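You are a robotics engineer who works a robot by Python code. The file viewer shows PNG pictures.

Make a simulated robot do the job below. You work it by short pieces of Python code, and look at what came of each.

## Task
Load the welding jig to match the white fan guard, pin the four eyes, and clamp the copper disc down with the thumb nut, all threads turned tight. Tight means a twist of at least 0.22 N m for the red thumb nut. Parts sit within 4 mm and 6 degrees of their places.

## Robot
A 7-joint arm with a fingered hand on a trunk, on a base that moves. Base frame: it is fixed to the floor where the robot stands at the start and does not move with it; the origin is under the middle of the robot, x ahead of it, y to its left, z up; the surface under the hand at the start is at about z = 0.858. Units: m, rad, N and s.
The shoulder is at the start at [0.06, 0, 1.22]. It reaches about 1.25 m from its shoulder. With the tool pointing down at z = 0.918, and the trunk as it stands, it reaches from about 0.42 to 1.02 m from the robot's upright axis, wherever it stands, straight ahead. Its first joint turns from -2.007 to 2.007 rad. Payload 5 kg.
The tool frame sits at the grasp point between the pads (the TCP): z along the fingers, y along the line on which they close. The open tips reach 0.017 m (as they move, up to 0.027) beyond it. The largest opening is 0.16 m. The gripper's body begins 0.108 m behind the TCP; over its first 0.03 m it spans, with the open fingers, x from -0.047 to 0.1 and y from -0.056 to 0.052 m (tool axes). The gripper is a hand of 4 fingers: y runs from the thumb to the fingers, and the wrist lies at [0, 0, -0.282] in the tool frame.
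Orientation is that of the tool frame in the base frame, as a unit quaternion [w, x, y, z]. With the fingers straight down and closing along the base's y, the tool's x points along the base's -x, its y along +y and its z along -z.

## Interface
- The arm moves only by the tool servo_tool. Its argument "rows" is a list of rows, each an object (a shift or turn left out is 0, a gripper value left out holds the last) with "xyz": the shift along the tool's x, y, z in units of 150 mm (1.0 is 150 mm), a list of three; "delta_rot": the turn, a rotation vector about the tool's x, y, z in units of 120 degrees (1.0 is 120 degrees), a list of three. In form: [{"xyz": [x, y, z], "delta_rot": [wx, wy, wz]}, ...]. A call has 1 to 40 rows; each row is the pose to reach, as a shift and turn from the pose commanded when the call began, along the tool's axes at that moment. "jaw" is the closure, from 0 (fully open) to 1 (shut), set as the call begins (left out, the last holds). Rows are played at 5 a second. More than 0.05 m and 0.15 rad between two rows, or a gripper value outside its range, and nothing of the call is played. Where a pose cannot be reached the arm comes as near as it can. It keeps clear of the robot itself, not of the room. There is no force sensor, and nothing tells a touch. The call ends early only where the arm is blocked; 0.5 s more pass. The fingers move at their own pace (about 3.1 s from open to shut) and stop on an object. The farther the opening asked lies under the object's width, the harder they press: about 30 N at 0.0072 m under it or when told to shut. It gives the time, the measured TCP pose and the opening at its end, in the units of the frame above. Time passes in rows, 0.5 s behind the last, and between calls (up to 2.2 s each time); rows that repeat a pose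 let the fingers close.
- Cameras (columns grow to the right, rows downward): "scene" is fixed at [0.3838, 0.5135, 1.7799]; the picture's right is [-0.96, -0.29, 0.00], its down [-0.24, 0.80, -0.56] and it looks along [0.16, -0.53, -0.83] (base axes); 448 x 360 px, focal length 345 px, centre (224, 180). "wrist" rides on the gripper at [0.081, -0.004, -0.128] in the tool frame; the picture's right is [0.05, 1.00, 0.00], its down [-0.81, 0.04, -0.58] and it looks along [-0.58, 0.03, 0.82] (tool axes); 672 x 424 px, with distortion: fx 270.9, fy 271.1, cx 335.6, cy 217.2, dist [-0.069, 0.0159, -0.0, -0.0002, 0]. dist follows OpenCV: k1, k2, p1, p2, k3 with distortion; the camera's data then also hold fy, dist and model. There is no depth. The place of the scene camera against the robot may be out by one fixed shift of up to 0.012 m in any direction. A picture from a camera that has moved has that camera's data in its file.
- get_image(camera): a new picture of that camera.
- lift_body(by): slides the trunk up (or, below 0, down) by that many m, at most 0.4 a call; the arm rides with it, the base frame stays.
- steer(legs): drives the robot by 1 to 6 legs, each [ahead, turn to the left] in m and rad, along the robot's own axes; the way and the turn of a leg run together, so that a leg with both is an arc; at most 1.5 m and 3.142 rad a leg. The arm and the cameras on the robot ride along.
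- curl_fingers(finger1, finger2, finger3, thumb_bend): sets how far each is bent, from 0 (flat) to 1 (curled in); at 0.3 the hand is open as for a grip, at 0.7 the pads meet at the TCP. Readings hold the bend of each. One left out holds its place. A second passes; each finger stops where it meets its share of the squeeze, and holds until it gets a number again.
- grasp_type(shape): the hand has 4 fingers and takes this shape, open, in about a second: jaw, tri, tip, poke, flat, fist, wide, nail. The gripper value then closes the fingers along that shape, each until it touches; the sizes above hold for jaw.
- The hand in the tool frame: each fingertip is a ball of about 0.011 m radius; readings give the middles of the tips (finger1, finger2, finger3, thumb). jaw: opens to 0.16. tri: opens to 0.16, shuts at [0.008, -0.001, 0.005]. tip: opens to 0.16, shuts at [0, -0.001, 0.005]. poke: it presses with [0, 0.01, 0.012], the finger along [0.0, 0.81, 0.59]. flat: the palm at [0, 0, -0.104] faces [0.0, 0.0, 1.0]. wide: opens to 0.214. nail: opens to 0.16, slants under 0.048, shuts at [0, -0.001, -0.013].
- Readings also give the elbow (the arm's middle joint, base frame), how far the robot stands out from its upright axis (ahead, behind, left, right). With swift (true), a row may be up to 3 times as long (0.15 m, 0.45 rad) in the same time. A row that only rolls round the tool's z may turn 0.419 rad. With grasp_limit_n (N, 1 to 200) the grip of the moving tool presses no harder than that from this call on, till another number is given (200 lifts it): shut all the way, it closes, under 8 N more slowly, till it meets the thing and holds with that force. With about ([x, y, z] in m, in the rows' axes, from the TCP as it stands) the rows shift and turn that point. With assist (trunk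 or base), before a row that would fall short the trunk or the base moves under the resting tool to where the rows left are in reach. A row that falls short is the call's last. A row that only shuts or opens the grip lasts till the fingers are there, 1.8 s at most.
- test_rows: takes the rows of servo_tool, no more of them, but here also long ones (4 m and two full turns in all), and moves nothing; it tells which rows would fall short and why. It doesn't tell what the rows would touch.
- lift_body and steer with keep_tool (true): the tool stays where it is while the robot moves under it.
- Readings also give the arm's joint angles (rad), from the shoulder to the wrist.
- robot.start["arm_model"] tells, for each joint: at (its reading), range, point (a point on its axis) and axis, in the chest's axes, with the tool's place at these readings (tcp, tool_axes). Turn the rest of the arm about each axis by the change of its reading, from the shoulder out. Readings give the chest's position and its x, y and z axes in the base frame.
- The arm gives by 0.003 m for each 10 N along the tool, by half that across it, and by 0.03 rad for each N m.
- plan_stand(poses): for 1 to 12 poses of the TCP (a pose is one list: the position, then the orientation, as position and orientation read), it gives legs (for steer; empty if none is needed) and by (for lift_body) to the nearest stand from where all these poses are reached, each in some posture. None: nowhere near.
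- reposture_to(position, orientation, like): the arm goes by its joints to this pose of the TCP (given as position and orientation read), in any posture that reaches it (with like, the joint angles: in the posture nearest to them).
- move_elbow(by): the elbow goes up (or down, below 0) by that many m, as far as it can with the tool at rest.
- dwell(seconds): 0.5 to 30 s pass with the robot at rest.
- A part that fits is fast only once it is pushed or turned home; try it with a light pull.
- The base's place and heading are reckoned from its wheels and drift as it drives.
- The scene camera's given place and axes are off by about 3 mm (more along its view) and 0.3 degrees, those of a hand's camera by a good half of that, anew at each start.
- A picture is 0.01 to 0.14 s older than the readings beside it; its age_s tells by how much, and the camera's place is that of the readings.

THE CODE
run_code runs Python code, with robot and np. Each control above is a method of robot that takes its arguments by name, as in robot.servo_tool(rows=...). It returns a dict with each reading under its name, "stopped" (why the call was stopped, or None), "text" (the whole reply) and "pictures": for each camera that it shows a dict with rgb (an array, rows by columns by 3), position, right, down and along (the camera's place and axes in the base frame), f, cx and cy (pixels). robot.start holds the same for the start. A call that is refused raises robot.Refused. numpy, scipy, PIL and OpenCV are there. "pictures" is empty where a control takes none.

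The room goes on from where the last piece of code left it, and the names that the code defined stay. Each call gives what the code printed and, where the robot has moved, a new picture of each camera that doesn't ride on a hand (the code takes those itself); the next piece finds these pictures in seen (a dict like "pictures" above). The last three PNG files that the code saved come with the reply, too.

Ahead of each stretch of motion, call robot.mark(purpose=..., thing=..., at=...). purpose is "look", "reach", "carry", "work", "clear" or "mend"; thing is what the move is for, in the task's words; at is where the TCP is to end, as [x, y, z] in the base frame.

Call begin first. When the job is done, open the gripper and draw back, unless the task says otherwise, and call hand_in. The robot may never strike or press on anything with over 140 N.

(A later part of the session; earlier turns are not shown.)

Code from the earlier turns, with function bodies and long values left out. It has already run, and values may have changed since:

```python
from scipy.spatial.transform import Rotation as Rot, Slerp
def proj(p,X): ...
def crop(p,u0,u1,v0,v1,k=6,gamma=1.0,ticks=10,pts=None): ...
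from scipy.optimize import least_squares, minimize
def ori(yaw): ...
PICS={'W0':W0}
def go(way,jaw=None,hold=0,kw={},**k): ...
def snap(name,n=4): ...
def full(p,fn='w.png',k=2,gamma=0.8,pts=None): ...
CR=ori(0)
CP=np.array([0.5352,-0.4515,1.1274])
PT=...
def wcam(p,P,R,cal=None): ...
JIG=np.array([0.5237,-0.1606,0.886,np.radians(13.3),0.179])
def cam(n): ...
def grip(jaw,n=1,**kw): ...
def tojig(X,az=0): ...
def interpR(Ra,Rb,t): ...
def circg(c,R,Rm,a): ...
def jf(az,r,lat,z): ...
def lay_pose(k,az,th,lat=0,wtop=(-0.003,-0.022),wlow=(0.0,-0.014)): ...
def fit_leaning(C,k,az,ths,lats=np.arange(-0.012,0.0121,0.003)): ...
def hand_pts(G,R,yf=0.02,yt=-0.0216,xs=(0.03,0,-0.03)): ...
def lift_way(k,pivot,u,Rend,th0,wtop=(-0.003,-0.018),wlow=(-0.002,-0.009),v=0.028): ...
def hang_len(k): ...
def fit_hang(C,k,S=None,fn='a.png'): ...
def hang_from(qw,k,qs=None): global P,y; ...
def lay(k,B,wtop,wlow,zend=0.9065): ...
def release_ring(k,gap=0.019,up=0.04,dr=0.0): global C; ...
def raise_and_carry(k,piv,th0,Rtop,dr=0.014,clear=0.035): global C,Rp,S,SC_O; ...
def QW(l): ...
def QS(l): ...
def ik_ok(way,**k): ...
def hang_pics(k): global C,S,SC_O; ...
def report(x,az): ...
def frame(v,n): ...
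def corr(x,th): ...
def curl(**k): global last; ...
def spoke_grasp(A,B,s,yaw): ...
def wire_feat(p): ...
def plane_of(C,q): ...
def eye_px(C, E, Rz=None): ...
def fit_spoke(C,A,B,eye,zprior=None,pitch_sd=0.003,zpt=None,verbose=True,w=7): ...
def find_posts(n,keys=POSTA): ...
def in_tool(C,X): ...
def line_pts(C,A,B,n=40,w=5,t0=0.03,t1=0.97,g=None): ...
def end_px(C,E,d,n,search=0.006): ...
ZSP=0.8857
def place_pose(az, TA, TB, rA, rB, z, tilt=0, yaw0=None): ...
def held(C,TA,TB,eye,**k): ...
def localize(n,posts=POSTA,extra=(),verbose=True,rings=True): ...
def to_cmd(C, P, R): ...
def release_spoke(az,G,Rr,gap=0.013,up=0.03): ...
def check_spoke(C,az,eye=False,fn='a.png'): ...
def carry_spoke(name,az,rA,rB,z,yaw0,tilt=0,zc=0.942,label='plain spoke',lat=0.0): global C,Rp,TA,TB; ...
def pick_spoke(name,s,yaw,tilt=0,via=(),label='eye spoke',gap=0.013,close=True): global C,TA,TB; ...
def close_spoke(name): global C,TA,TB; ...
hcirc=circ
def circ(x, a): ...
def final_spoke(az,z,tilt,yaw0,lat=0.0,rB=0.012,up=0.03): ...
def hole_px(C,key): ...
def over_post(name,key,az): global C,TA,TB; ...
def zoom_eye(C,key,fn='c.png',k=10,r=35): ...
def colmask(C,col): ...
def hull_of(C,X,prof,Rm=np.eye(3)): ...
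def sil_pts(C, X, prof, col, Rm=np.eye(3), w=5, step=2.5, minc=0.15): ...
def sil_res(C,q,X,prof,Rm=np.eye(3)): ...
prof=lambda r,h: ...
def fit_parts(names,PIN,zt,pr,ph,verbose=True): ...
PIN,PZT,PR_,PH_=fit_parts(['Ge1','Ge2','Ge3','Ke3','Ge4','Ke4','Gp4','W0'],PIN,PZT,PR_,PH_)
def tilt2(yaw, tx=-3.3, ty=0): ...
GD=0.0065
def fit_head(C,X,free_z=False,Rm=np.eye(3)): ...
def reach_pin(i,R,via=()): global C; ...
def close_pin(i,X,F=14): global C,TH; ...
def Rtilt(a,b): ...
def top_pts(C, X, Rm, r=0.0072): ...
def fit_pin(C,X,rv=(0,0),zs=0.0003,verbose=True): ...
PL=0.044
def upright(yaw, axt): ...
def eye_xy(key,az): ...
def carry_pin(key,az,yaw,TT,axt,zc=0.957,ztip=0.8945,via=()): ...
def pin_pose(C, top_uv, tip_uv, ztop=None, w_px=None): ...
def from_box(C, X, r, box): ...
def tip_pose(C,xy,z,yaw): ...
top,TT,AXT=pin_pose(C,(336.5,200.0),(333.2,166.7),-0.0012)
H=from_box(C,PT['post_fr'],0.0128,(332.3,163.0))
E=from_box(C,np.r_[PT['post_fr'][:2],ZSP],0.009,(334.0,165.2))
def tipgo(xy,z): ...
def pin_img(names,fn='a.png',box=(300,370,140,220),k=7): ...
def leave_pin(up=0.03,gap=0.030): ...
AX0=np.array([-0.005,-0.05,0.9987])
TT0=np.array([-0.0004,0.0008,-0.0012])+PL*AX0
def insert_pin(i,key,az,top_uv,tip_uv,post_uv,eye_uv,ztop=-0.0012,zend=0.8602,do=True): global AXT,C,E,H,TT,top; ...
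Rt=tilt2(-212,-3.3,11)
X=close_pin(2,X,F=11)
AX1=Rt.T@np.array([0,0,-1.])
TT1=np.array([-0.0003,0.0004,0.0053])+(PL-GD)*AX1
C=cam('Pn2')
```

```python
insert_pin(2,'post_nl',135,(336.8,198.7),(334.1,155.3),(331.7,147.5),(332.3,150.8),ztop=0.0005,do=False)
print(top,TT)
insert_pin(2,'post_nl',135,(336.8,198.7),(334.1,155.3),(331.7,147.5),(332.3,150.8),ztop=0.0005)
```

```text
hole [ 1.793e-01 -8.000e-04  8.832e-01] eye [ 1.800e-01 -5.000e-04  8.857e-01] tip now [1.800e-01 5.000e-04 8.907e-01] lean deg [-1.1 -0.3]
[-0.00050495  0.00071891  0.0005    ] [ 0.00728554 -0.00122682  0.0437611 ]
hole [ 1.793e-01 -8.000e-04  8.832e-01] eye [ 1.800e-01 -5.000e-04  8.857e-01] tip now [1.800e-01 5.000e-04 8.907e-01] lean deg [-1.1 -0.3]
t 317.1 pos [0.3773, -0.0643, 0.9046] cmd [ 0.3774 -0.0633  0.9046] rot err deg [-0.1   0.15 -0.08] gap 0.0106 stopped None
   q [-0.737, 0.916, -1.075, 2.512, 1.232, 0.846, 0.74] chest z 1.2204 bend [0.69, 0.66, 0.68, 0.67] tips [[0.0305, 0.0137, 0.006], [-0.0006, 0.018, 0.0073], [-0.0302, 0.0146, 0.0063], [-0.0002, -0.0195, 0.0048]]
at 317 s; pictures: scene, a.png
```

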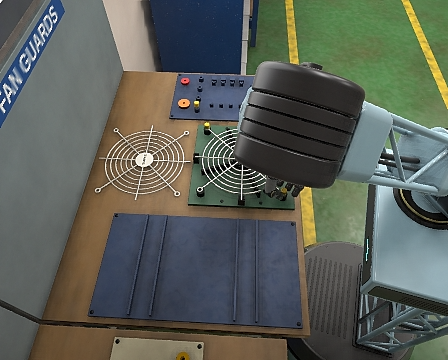

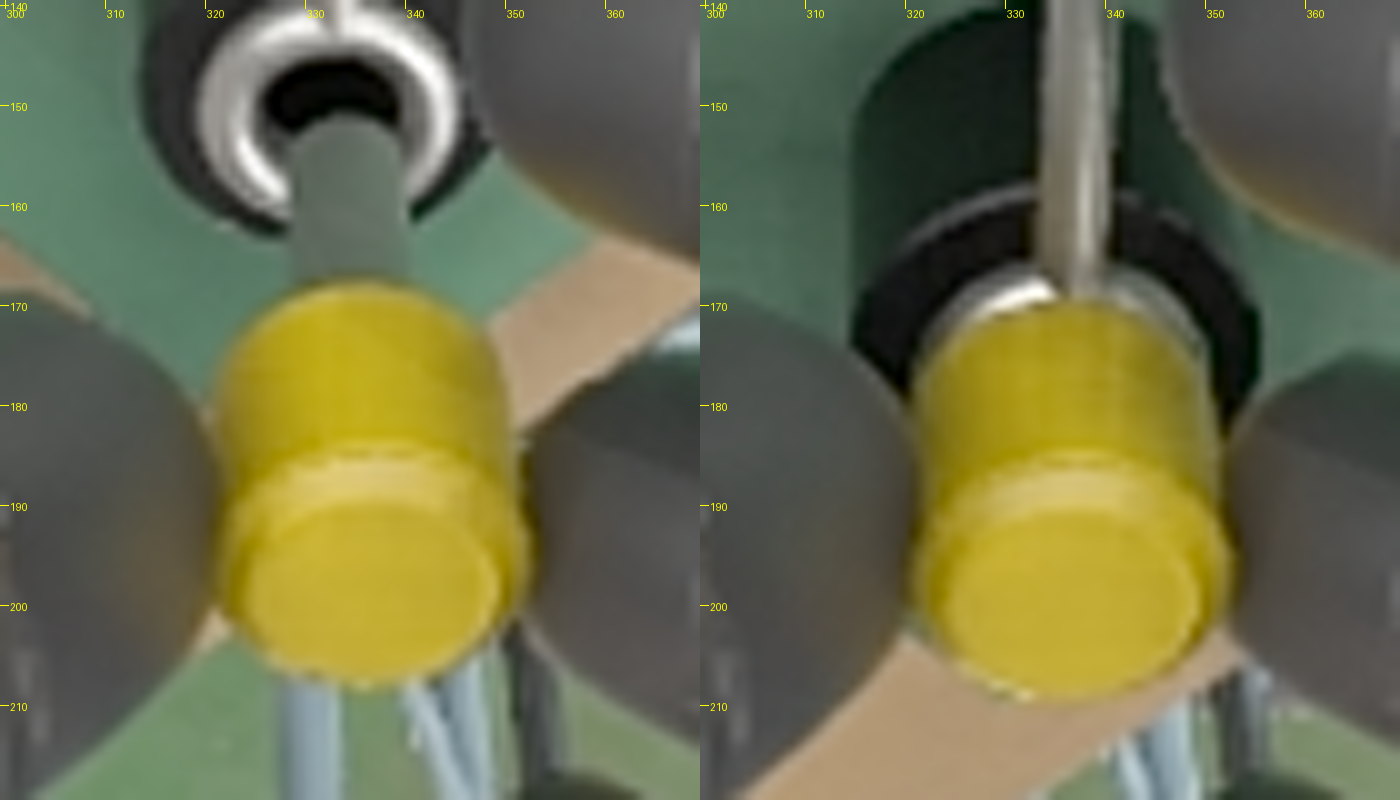

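```python
leave_pin(0.034)
p=snap('Qn2',3); pin_img(['Qn1','Qn2'],fn='c.png',box=(300,370,120,200),k=8)
PIN[3]-=np.array([0.0006,-0.0002])
Rn3=tilt2(-190)
X=reach_pin(3,Rn3,via=[(np.array([0.43,-0.103,0.953]),interpR(CR,Rn3,0.12)),(np.array([0.66,-0.277,0.950]),interpR(CR,Rn3,0.8))])
```

```text
t 319.7 pos [0.377, -0.065, 0.9384] cmd [ 0.3774 -0.0633  0.9386] rot err deg [-0.02  0.01 -0.09] gap 0.0305 stopped None
   q [-0.801, 0.866, -1.176, 2.519, 1.129, 0.885, 0.803] chest z 1.2195 bend [0.63, 0.62, 0.63, 0.62] tips [[0.0296, 0.0252, 0.0054], [0.0002, 0.0263, 0.0062], [-0.0302, 0.0253, 0.0056], [0.0, -0.0275, 0.0038]]
t 323.5 pos [0.7507, -0.3479, 0.9012] cmd [ 0.7518 -0.347   0.9009] rot err deg [0.1  0.28 0.01] gap 0.0305 stopped None
   q [-0.134, 1.208, -1.012, 1.47, 1.059, 1.052, 0.649] chest z 1.2204 bend [0.63, 0.62, 0.63, 0.62] tips [[0.0296, 0.0252, 0.0054], [0.0002, 0.0263, 0.0062], [-0.0302, 0.0253, 0.0056], [0.0, -0.0275, 0.0038]]
pin [ 0.7521 -0.3482  0.902 ] 59 0.13 grip point in tool [0.0009 0.0003 0.0056] true-cmd [-0.6 -0.4  0.2]
at 324 s; pictures: scene, c.png, a.png
```

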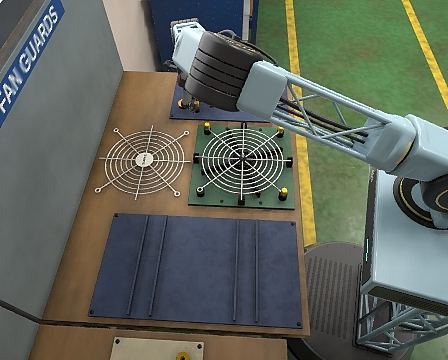

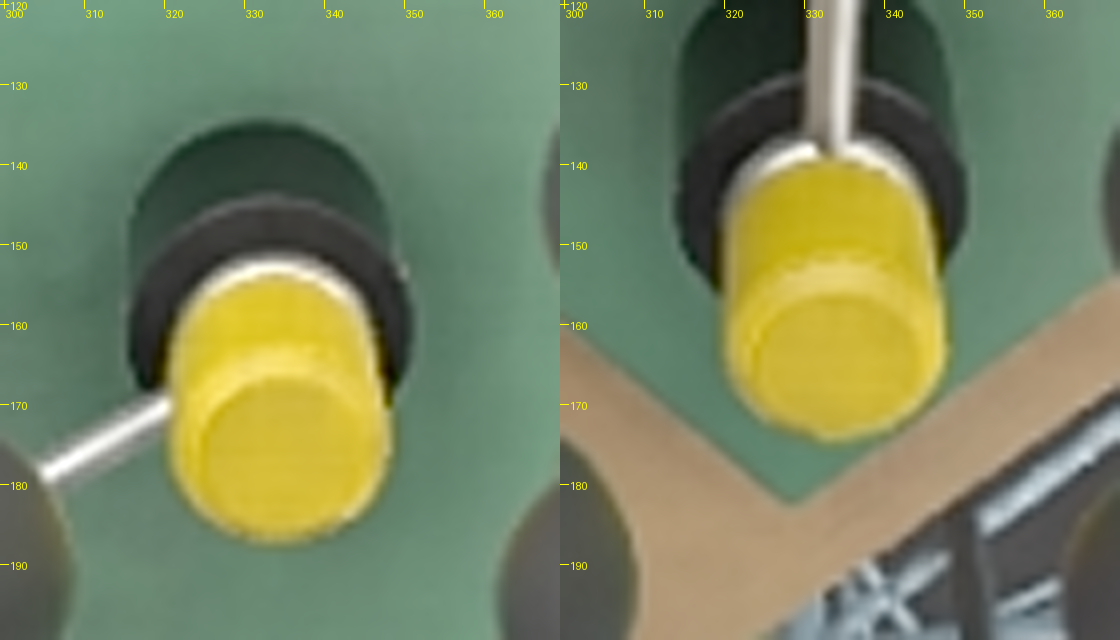

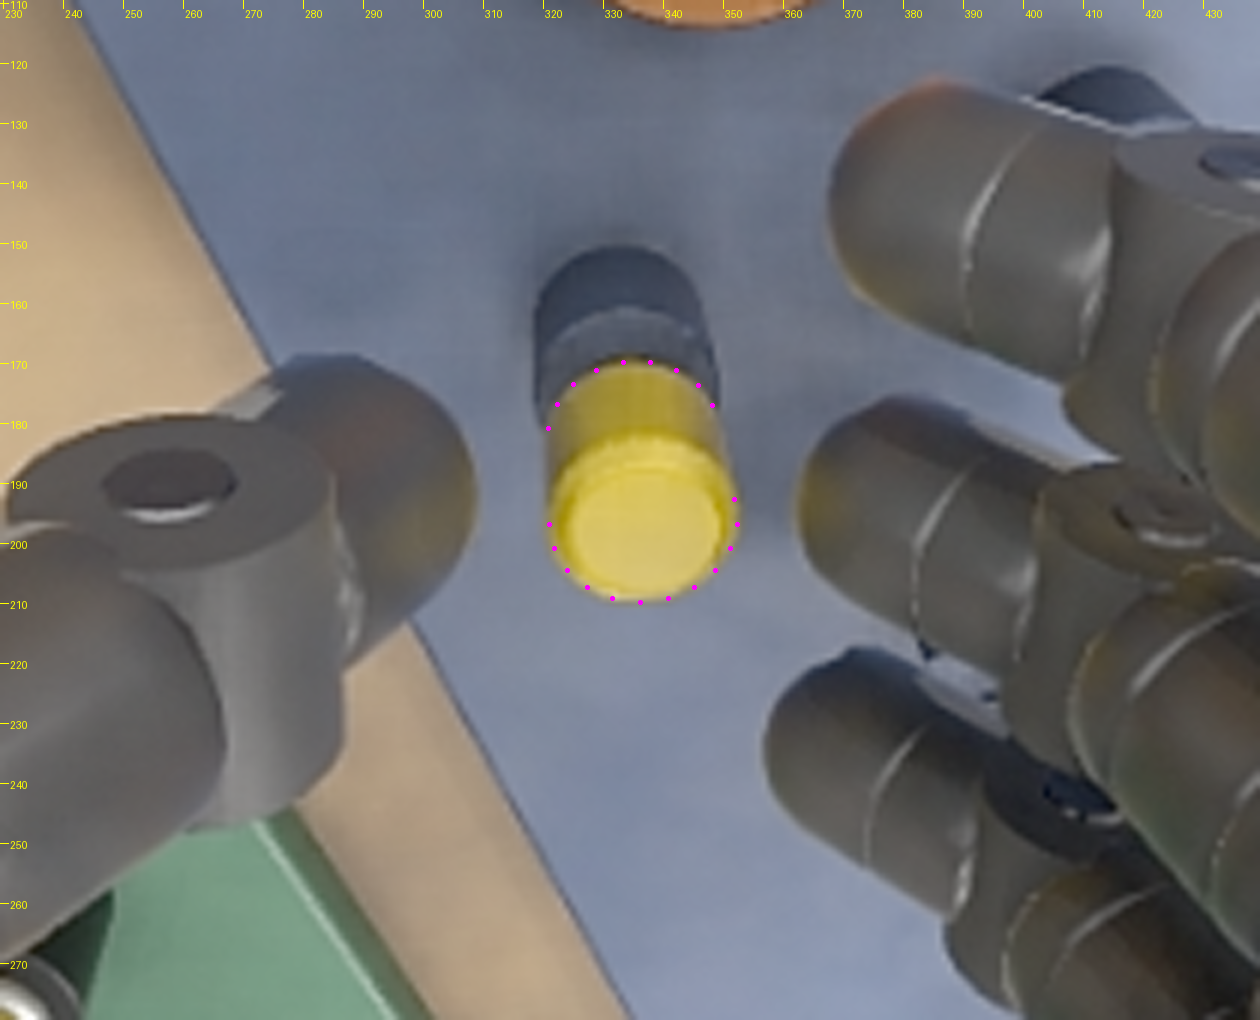

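```python
X=close_pin(3,X,F=11)
carry_pin('post_fl',45,-175,TT0,AX0,ztip=0.8925)
p=snap('Pn3',4); C=cam('Pn3')
crop(C,290,380,120,225,k=11,gamma=0.6,pts=np.vstack([proj(C,hcirc(PT['post_fl'],0.0128,16)),proj(C,C['P']+C['R']@TT0)])).save('a.png')
```

```text
t 324.0 pos [0.7524, -0.3469, 0.9004] cmd [ 0.7527 -0.3474  0.9009] rot err deg [0.09 0.16 0.01] gap 0.0305 stopped None
   q [-0.134, 1.21, -1.012, 1.468, 1.059, 1.052, 0.651] chest z 1.2205 bend [0.63, 0.62, 0.63, 0.62] tips [[0.0296, 0.0252, 0.0054], [0.0002, 0.0263, 0.0062], [-0.0302, 0.0253, 0.0056], [0.0, -0.0275, 0.0038]]
t 325.8 pos [0.7524, -0.347, 0.9003] cmd [ 0.7527 -0.3474  0.9009] rot err deg [0.09 0.16 0.01] gap 0.0138 stopped None
   q [-0.134, 1.21, -1.012, 1.468, 1.059, 1.052, 0.651] chest z 1.2205 bend [0.69, 0.66, 0.7, 0.67] tips [[0.0295, 0.0131, 0.004], [0.0002, 0.018, 0.0065], [-0.0294, 0.012, 0.0039], [0.0005, -0.0173, 0.0024]]
pin [ 0.752  -0.3494  0.902 ] 59 0.31 grip point in tool [-0.      0.0023  0.0053]
t 329.6 pos [0.624, -0.0059, 0.9359] cmd [ 0.6241 -0.0058  0.9353] rot err deg [-0.01 -0.16  0.16] gap 0.0133 stopped None
   q [-0.799, 0.915, -1.019, 2.08, 1.086, 0.803, 0.588] chest z 1.2205 bend [0.7, 0.66, 0.7, 0.67] tips [[0.0295, 0.0131, 0.004], [0.0002, 0.018, 0.0065], [-0.0306, 0.0112, 0.0037], [-0.0002, -0.0181, 0.0032]]
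at 330 s; pictures: scene, b.png, a.png
```

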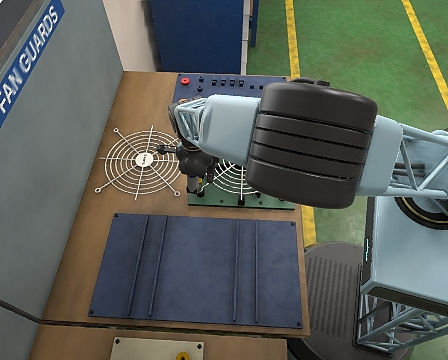

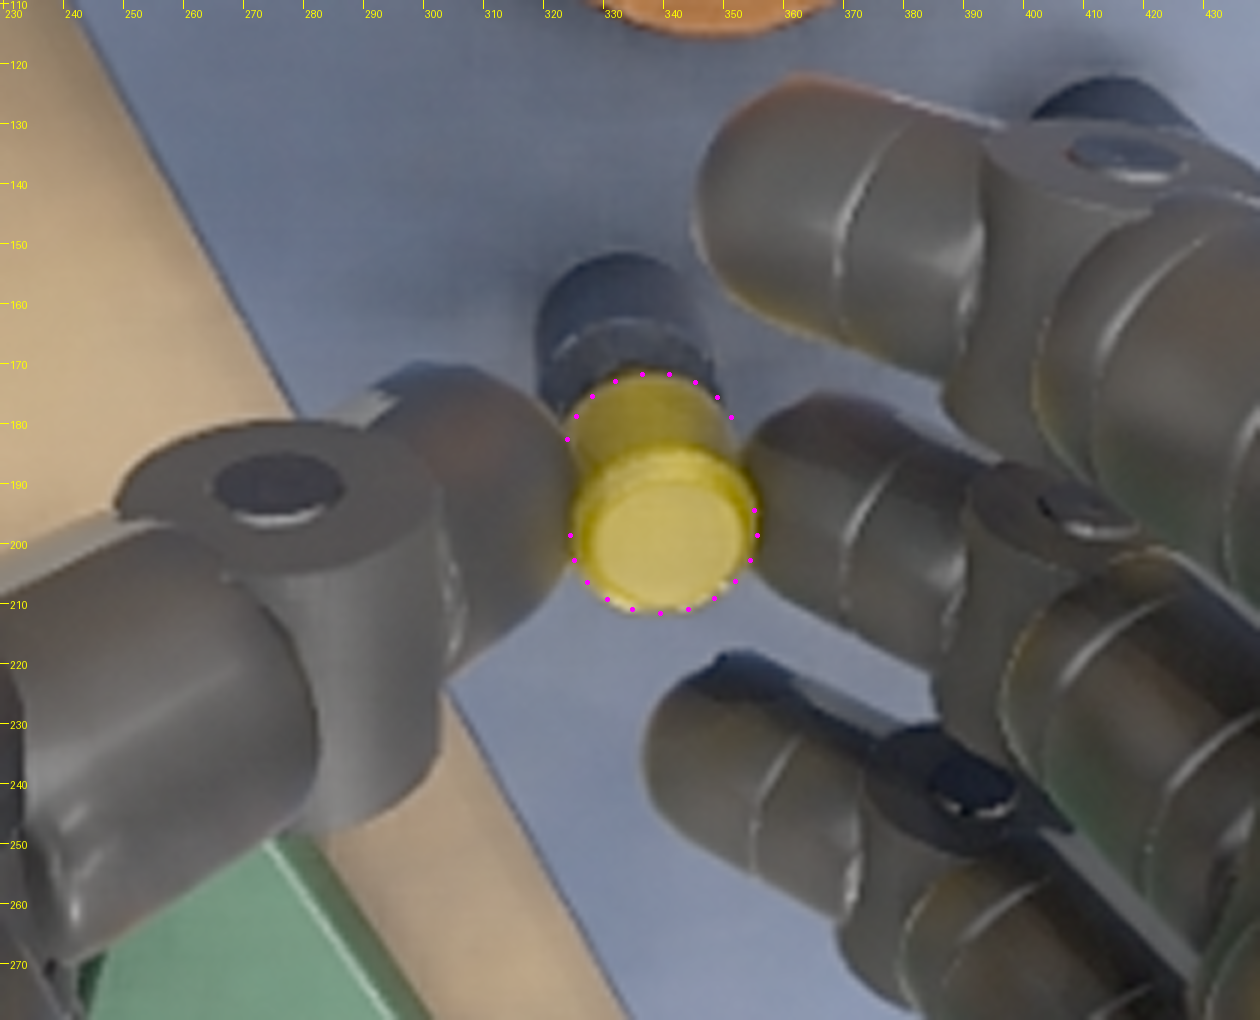

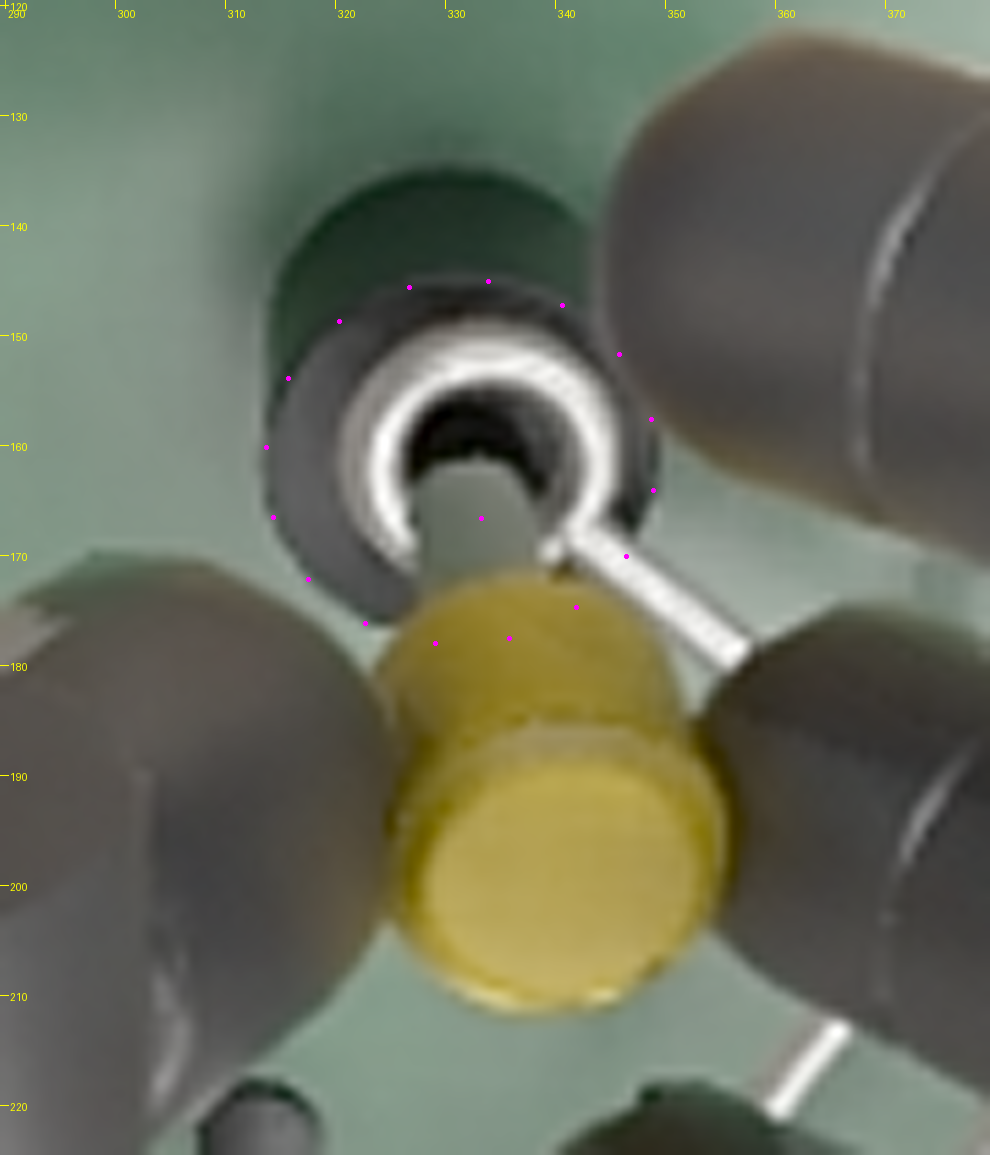

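```python
p=snap('Pn3b',4); pin_img(['Pn3','Pn3b'],k=10)
insert_pin(3,'post_fl',45,(340.5,199.8),(332.4,166.4),(331.2,161.1),(333.2,160.7),do=False); print(top,TT,np.degrees(AXT[:2]))
```

```text
hole [ 1.803e-01 -2.000e-04  8.832e-01] eye [ 0.1803 -0.0022  0.8857] tip now [ 0.1804 -0.001   0.893 ] lean deg [-0.3  3.4]
[-7.29821232e-05  2.73692295e-03 -1.20000000e-03] [-0.00036049 -0.0020045   0.04254284] [-0.37439021 -6.17416744]
at 330 s; pictures: a.png
```

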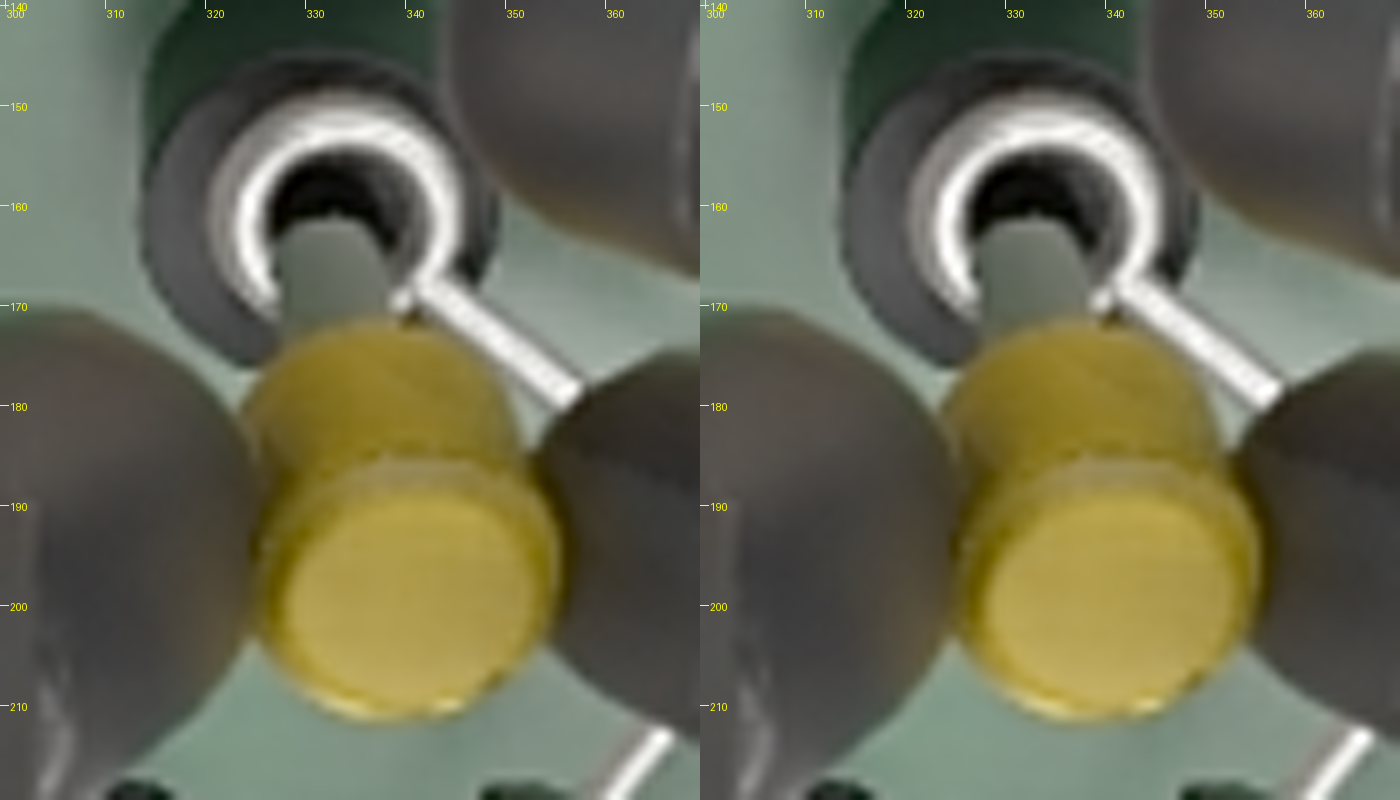

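```python
d=np.linalg.norm(H[:2]-E[:2]); M=E[:2]+(H[:2]-E[:2])*0.0007/d
w=[tip_pose(C,xy,z,-175)+(v,) for xy,z,v in ((M,0.8897,0.005),(M,0.8858,0.003),(H[:2],0.8843,0.0015),(H[:2],0.881,0.003),(H[:2],0.8602,0.007))]
robot.mark(purpose='work',thing='yellow pin',at=w[-1][0].tolist())
go(w,acc=0.004,blend=0.001,hold=1,wmax=0.3)
p=snap('In3',3); pin_img(['Pn3','In3'],k=10)
```

```text
t 332.3 pos [0.6226, -0.0035, 0.9026] cmd [ 0.6231 -0.003   0.9024] rot err deg [-0.07 -0.17  0.02] gap 0.0119 stopped None
   q [-0.822, 0.976, -0.995, 2.082, 1.126, 0.744, 0.602] chest z 1.2199 bend [0.68, 0.67, 0.69, 0.67] tips [[0.0302, 0.0151, 0.0051], [-0.0002, 0.017, 0.0072], [-0.0294, 0.0135, 0.0048], [0.0006, -0.0195, 0.0042]]
at 332 s; pictures: scene, a.png
```

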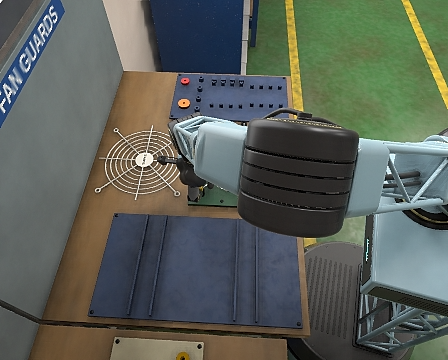

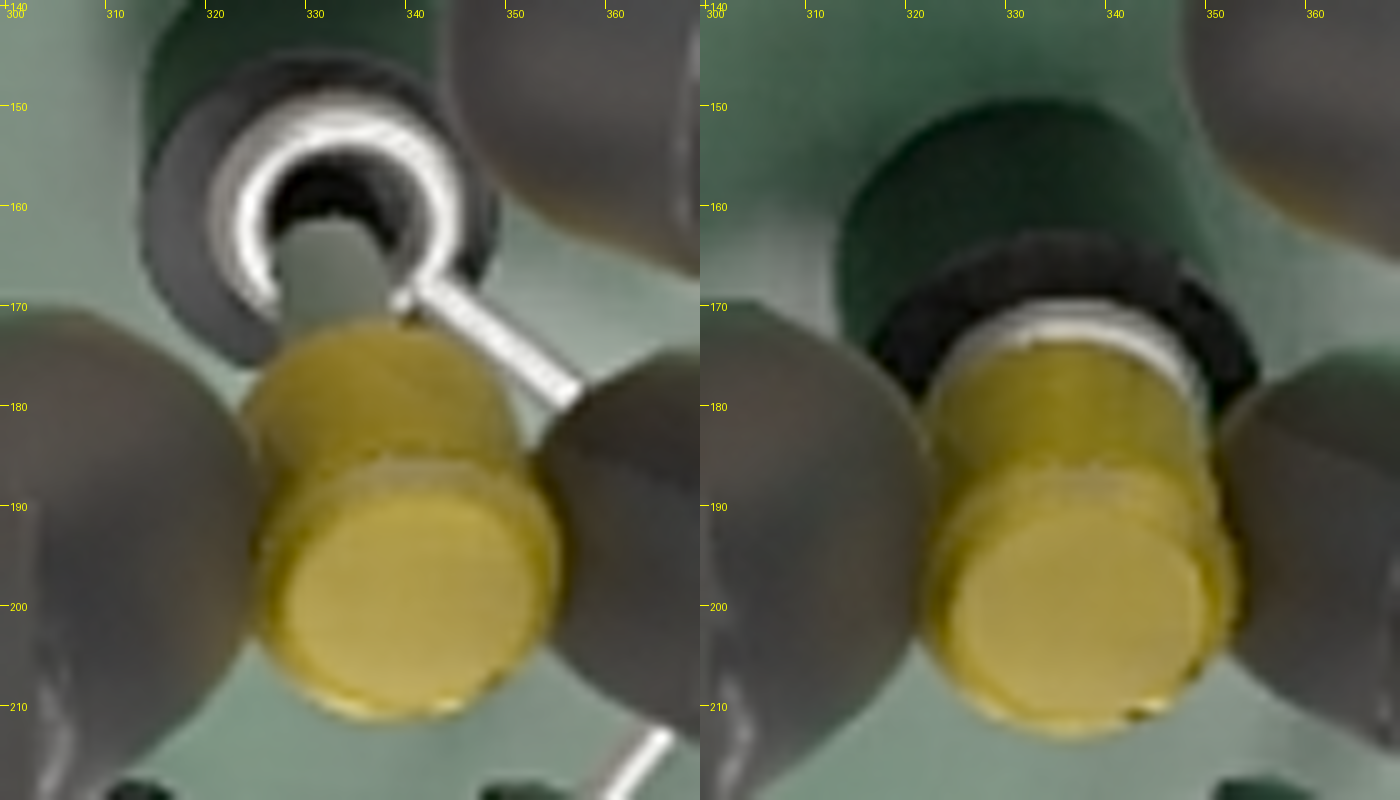

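```python
def fit_cyl(names,X,r,h,col,ch=0.0007,minc=0.15):
    Cs={n:cam(n) for n in names}; X=np.array(X,float); pf=lambda r,h:[(r-ch,0),(r,-ch),(r,-h+ch),(r-ch,-h)]
    for it in range(3):
        ob=[(n,sil_pts(Cc,X,pf(r,h),col,w=6 if it==0 else 3,step=3,minc=minc)) for n,Cc in Cs.items()]; ob=[o for o in ob if len(o[1])>10]
        def f(x):
            d=x[5:].reshape(-1,6); rr=[(d/[.0006,.0006,.0006,.0015,.0015,.0015]).ravel()]
            for n,q in ob:
                j=names.index(n); cc=wcam(PICS[n],Cs[n]['P']+d[j,:3],Rot.from_rotvec(d[j,3:]).as_matrix()@Cs[n]['R']); rr.append(sil_res(cc,q,x[:3],pf(x[3],x[4])))
            return np.concatenate(rr)
        s=least_squares(f,np.r_[X,r,h,np.zeros(6*len(names))],x_scale=1e-3,loss='cauchy',f_scale=0.7); X,r,h=s.x[:3],s.x[3],s.x[4]
    print([(n,len(q)) for n,q in ob],X.round(4),'r',r.round(4),'h',h.round(4),'med',np.median(abs(s.fun)).round(2)); return X,r,h
DX,DR,DH=fit_cyl(['Ge2','Ge3','Ke3','Gn2','Kn2','Gn3','Kn3','Pe2','Qe2','Gn1'],PT['disc'],0.024,0.010,'o')
NX,NR,NH=fit_cyl(['Ge3','Ke3','Ge4','Ke4','Gn0','Kn0','Gn1','Gn2','Gn3','Pe2','Qe2'],PT['nut'],0.018,0.013,'r')
full(cam('Gn3'),'a.png',gamma=0.7); full(cam('Gn2'),'b.png',gamma=0.7); full(cam('Gn1'),'c.png',gamma=0.7)
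```

```text
[('Ge2', 50), ('Ge3', 39), ('Ke3', 46), ('Gn2', 70), ('Kn2', 70), ('Gn3', 90), ('Kn3', 90), ('Pe2', 42), ('Qe2', 35), ('Gn1', 40)] [ 0.8089 -0.3635  0.8694] r 0.022 h 0.0118 med 0.08
[('Ge3', 71), ('Ke3', 73), ('Ge4', 90), ('Ke4', 90), ('Gn0', 66), ('Kn0', 65), ('Gn1', 74), ('Pe2', 29), ('Qe2', 26)] [ 0.8458 -0.4778  0.8728] r 0.0169 h 0.0108 med 0.13
at 332 s; pictures: a.png, b.png, c.png
```

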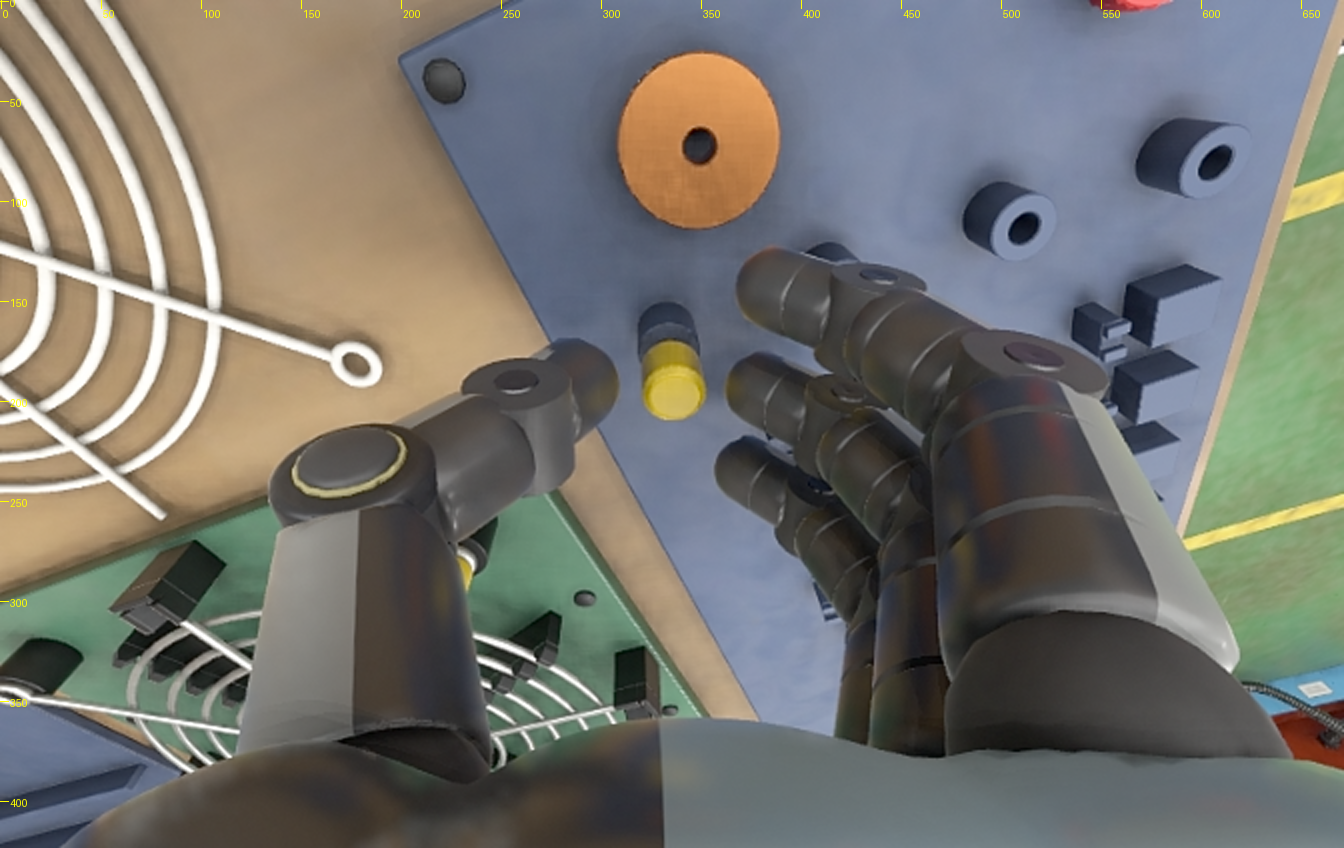

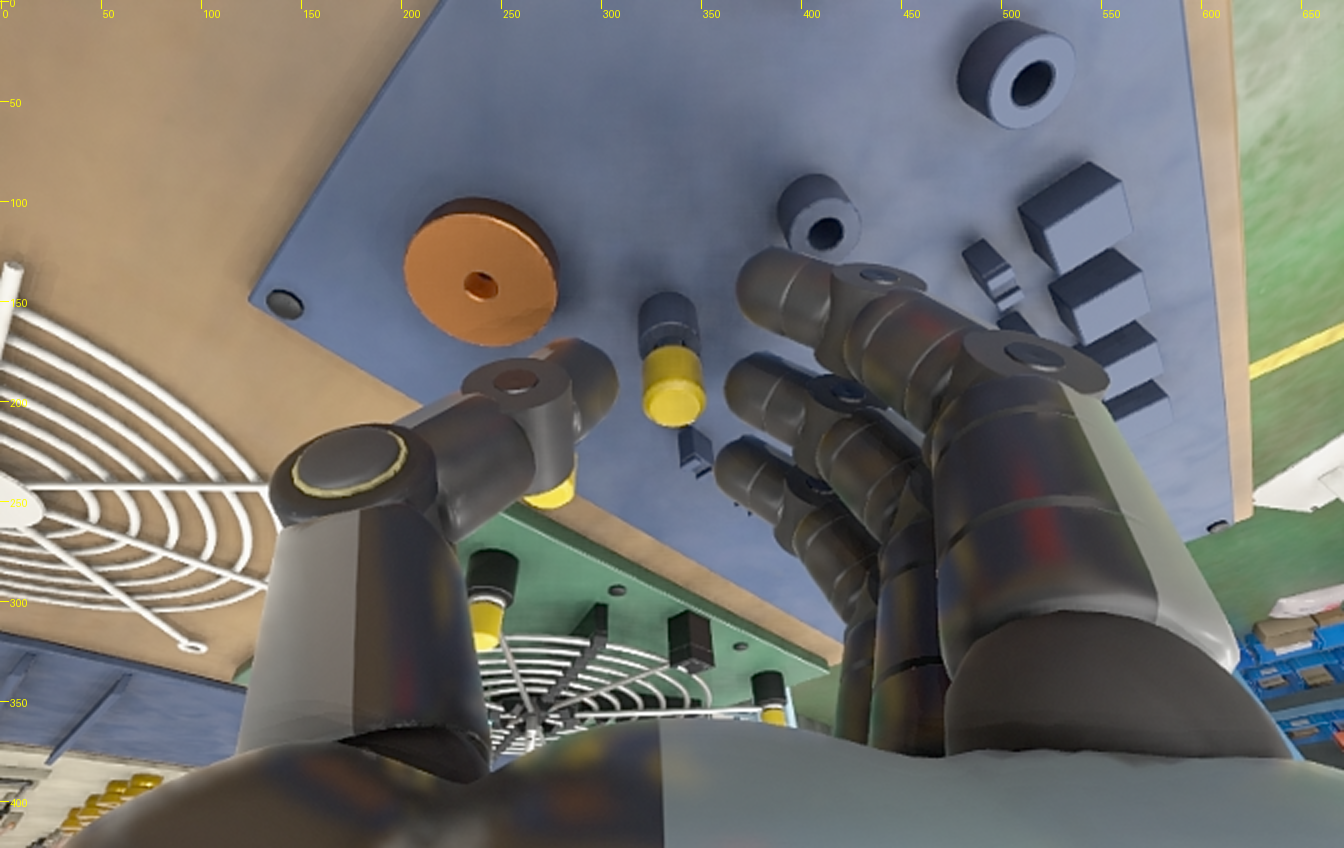

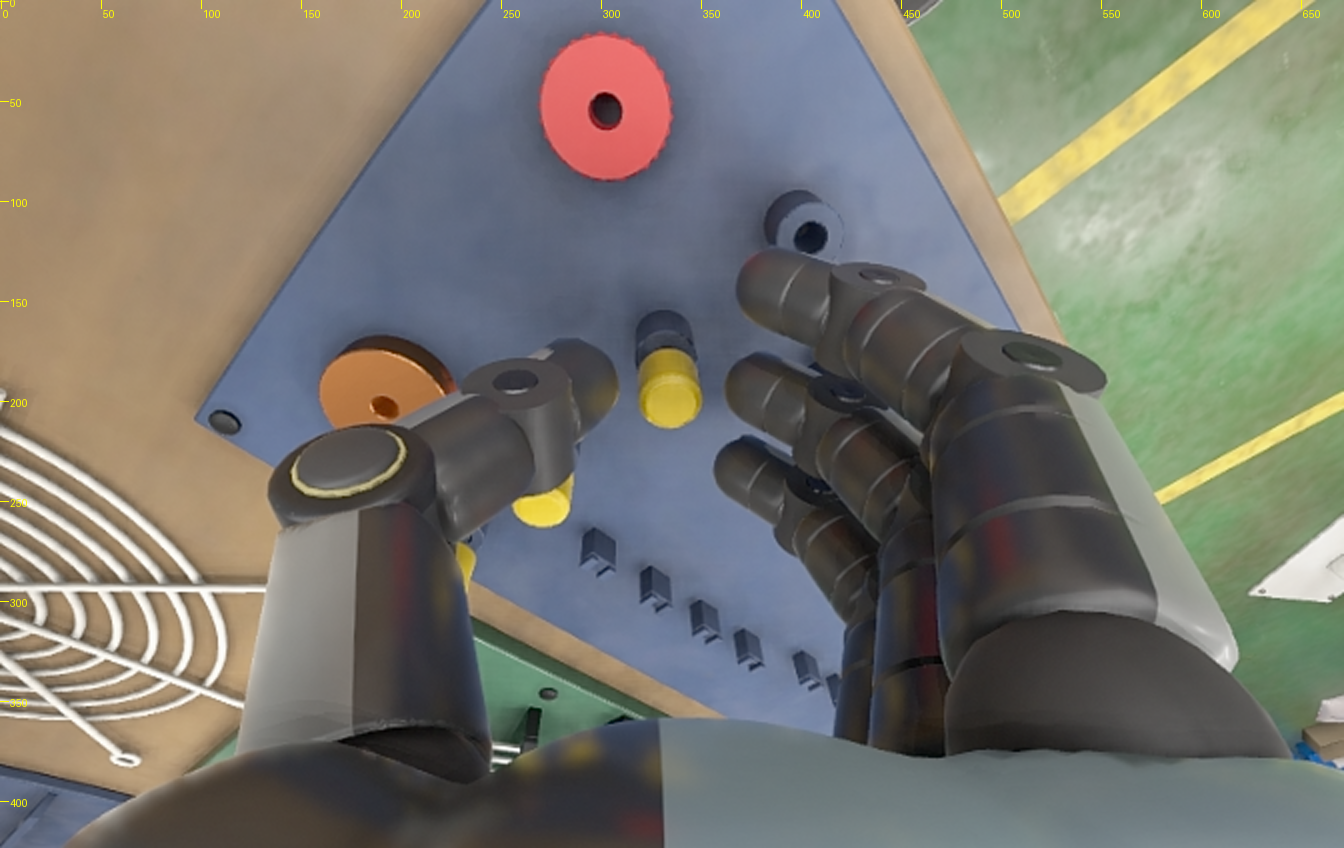

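```python
leave_pin(0.033)
p=snap('Qn3',3); pin_img(['Qn1','Qn3'],fn='c.png',box=(300,370,125,205),k=8)
Rd=ori(-145); G=np.r_[DX[:2],0.8745]-Rd@np.array([0,-0.0005,0])
robot.mark(purpose='reach',thing='copper disc',at=G.tolist())
h=np.r_[(CP-G)[:2],0]; h/=np.linalg.norm(h)
go([(G+0.015*h+[0,0,0.055],Rd),(G+[0,0,0.022],Rd,0.02),(G,Rd,0.008)],blend=0.03,jaw=1-0.056/0.16,wmax=0.14)
p=snap('Gd',3); C=cam('Gd')
dprof=[(DR-.0007,0),(DR,-.0007),(DR,-DH+.0007),(DR-.0007,-DH)]
def fit_round(C,X,pf,col,rv=None,w=6):
    X=np.array(X,float)
    for it in range(3):
        q=sil_pts(C,X,pf,col,w=w if it==0 else 3,step=2); X0=X.copy()
        r=least_squares(lambda d:sil_res(C,q,X0+[d[0],d[1],0],pf),np.zeros(2),x_scale=1e-3,loss='cauchy',f_scale=0.5); X=X0+np.r_[r.x,0]
    return X,len(q),np.median(abs(r.fun)).round(2)
X,n,e=fit_round(C,DX,dprof,'o'); print(X.round(4),n,e,'in tool',in_tool(C,X),'true-cmd',((C['P']-CP)*1e3).round(1))
crop(C,220,460,100,270,k=5,gamma=0.6,pts=hull_of(C,X,dprof)[0][::2]).save('a.png')
```

```text
t 334.8 pos [0.6219, -0.0032, 0.9357] cmd [ 0.6231 -0.003   0.9354] rot err deg [-0.18 -0.17  0.02] gap 0.029 stopped None
   q [-0.853, 0.932, -1.045, 2.089, 1.061, 0.775, 0.641] chest z 1.2199 bend [0.63, 0.62, 0.63, 0.63] tips [[0.0298, 0.025, 0.0058], [0.0002, 0.0255, 0.0057], [-0.0293, 0.0247, 0.0066], [-0.0001, -0.0265, 0.0048]]
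t 338.7 pos [0.8095, -0.3638, 0.8761] cmd [ 0.8092 -0.3639  0.8745] rot err deg [-0.11 -0.03  0.02] gap 0.0553 stopped None
   q [0.021, 1.239, -0.852, 1.227, 0.942, 1.073, 0.0] chest z 1.2201 bend [0.56, 0.56, 0.56, 0.56] tips [[0.0302, 0.0384, 0.0058], [0.0006, 0.0379, 0.0064], [-0.0296, 0.0387, 0.0061], [0.0001, -0.0405, 0.0034]]
[ 0.8095 -0.3634  0.8694] 114 0.37 in tool [ 0.0003 -0.0002  0.0059] true-cmd [0.1 0.1 0.8]
at 339 s; pictures: scene, c.png, a.png
```

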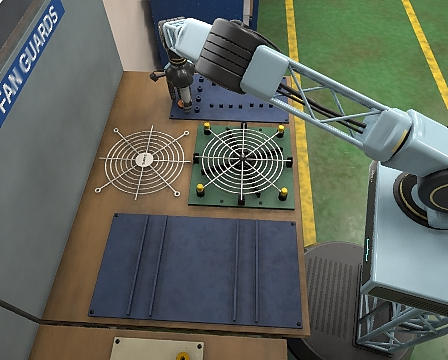

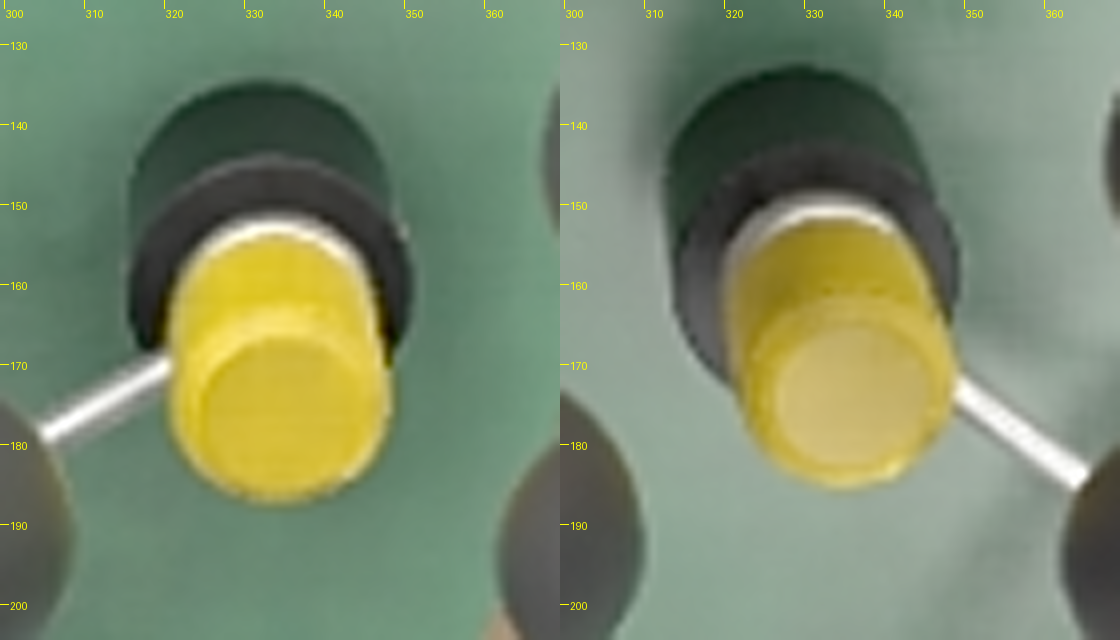

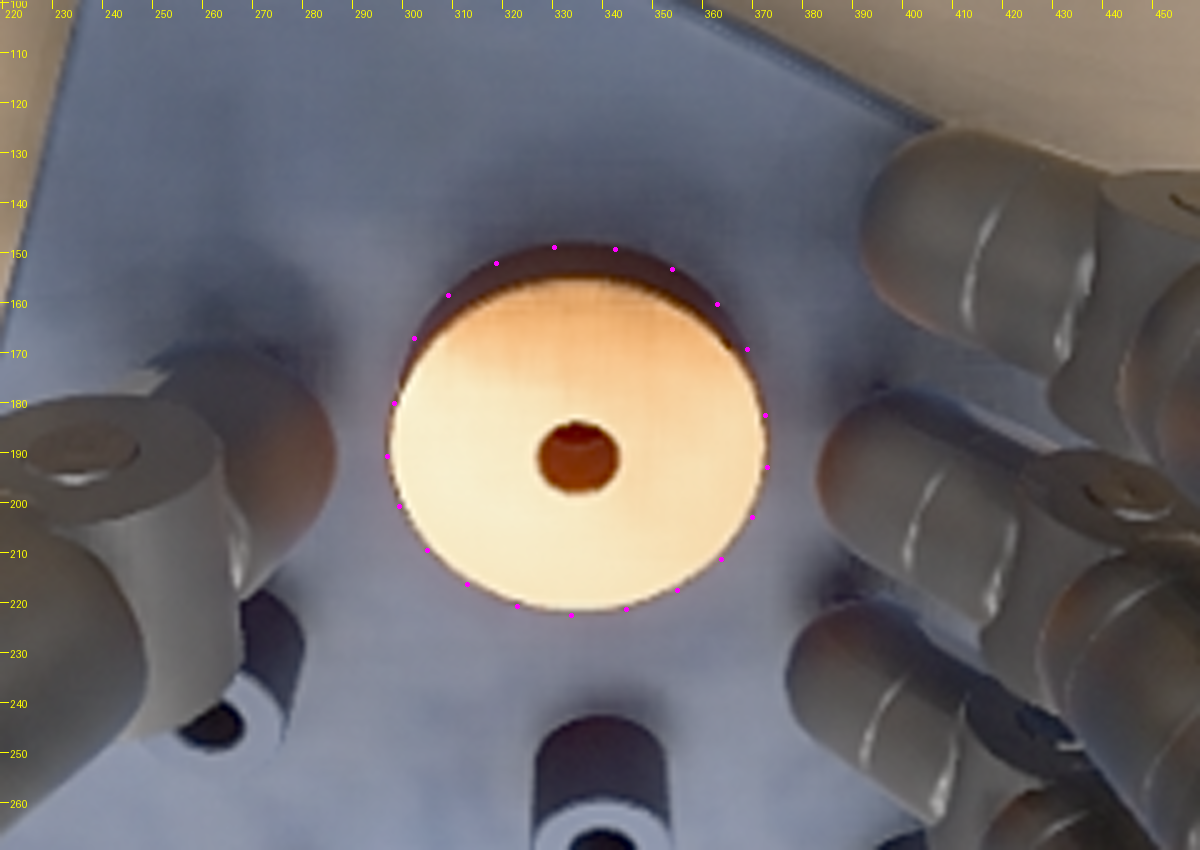

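```python
grip(1-0.014/0.16,n=3,grasp_limit_n=12)
p=snap('Kd',3); C=cam('Kd'); X,n,e=fit_round(C,X,dprof,'o'); print(X.round(4),n,e,'in tool',in_tool(C,X))
crop(C,220,460,100,270,k=5,gamma=0.6,pts=hull_of(C,X,dprof)[0][::2]).save('a.png')
```

```text
t 339.9 pos [0.8093, -0.3641, 0.8767] cmd [ 0.8092 -0.3639  0.8745] rot err deg [0.   0.   0.17] gap 0.035 stopped None
   q [0.021, 1.237, -0.852, 1.227, 0.942, 1.073, 0.0] chest z 1.22 bend [0.65, 0.6, 0.64, 0.61] tips [[0.0299, 0.0219, 0.005], [-0.0002, 0.0312, 0.0062], [-0.0294, 0.0228, 0.005], [0.0001, -0.0297, 0.0033]]
[ 0.8097 -0.3647  0.8694] 95 0.48 in tool [-0.0002  0.0012  0.0062]
at 340 s; pictures: scene, a.png
```

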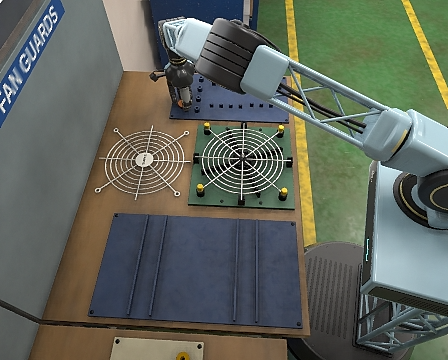

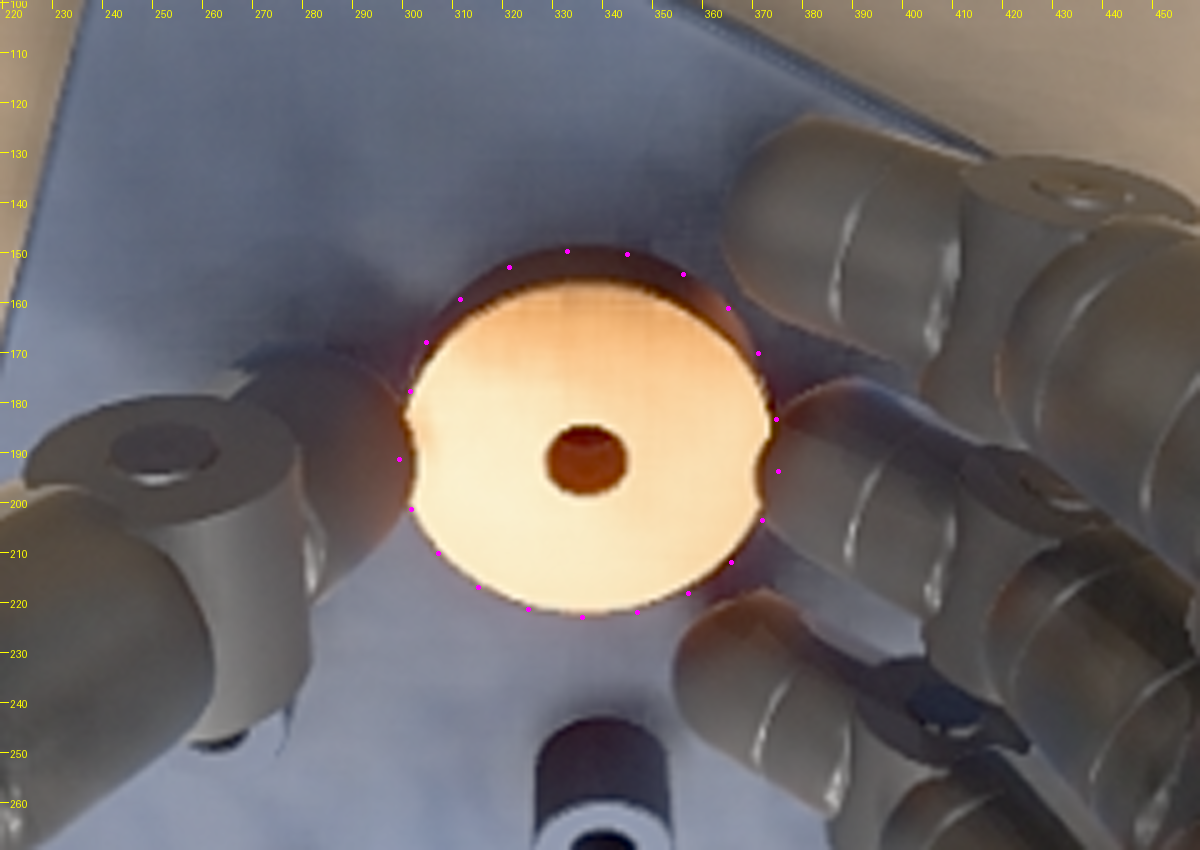

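```python
robot.mark(purpose='carry',thing='copper disc',at=[JIG[0],JIG[1],0.91])
go([(CP+[0,0,0.014],CR.copy(),0.006)],acc=0.005)
p=snap('Ld',3); pin_img(['Kd','Ld'],box=(280,400,120,250),k=6)
```

```text
t 341.4 pos [0.8092, -0.3635, 0.8885] cmd [ 0.8092 -0.3639  0.8885] rot err deg [0.11 0.03 0.02] gap 0.027 stopped None
   q [0.021, 1.223, -0.855, 1.229, 0.93, 1.086, 0.003] chest z 1.22 bend [0.67, 0.62, 0.67, 0.64] tips [[0.0301, 0.0183, 0.0039], [0.0003, 0.027, 0.006], [-0.0297, 0.0186, 0.0041], [-0.0001, -0.0215, 0.0019]]
at 341 s; pictures: scene, a.png
```

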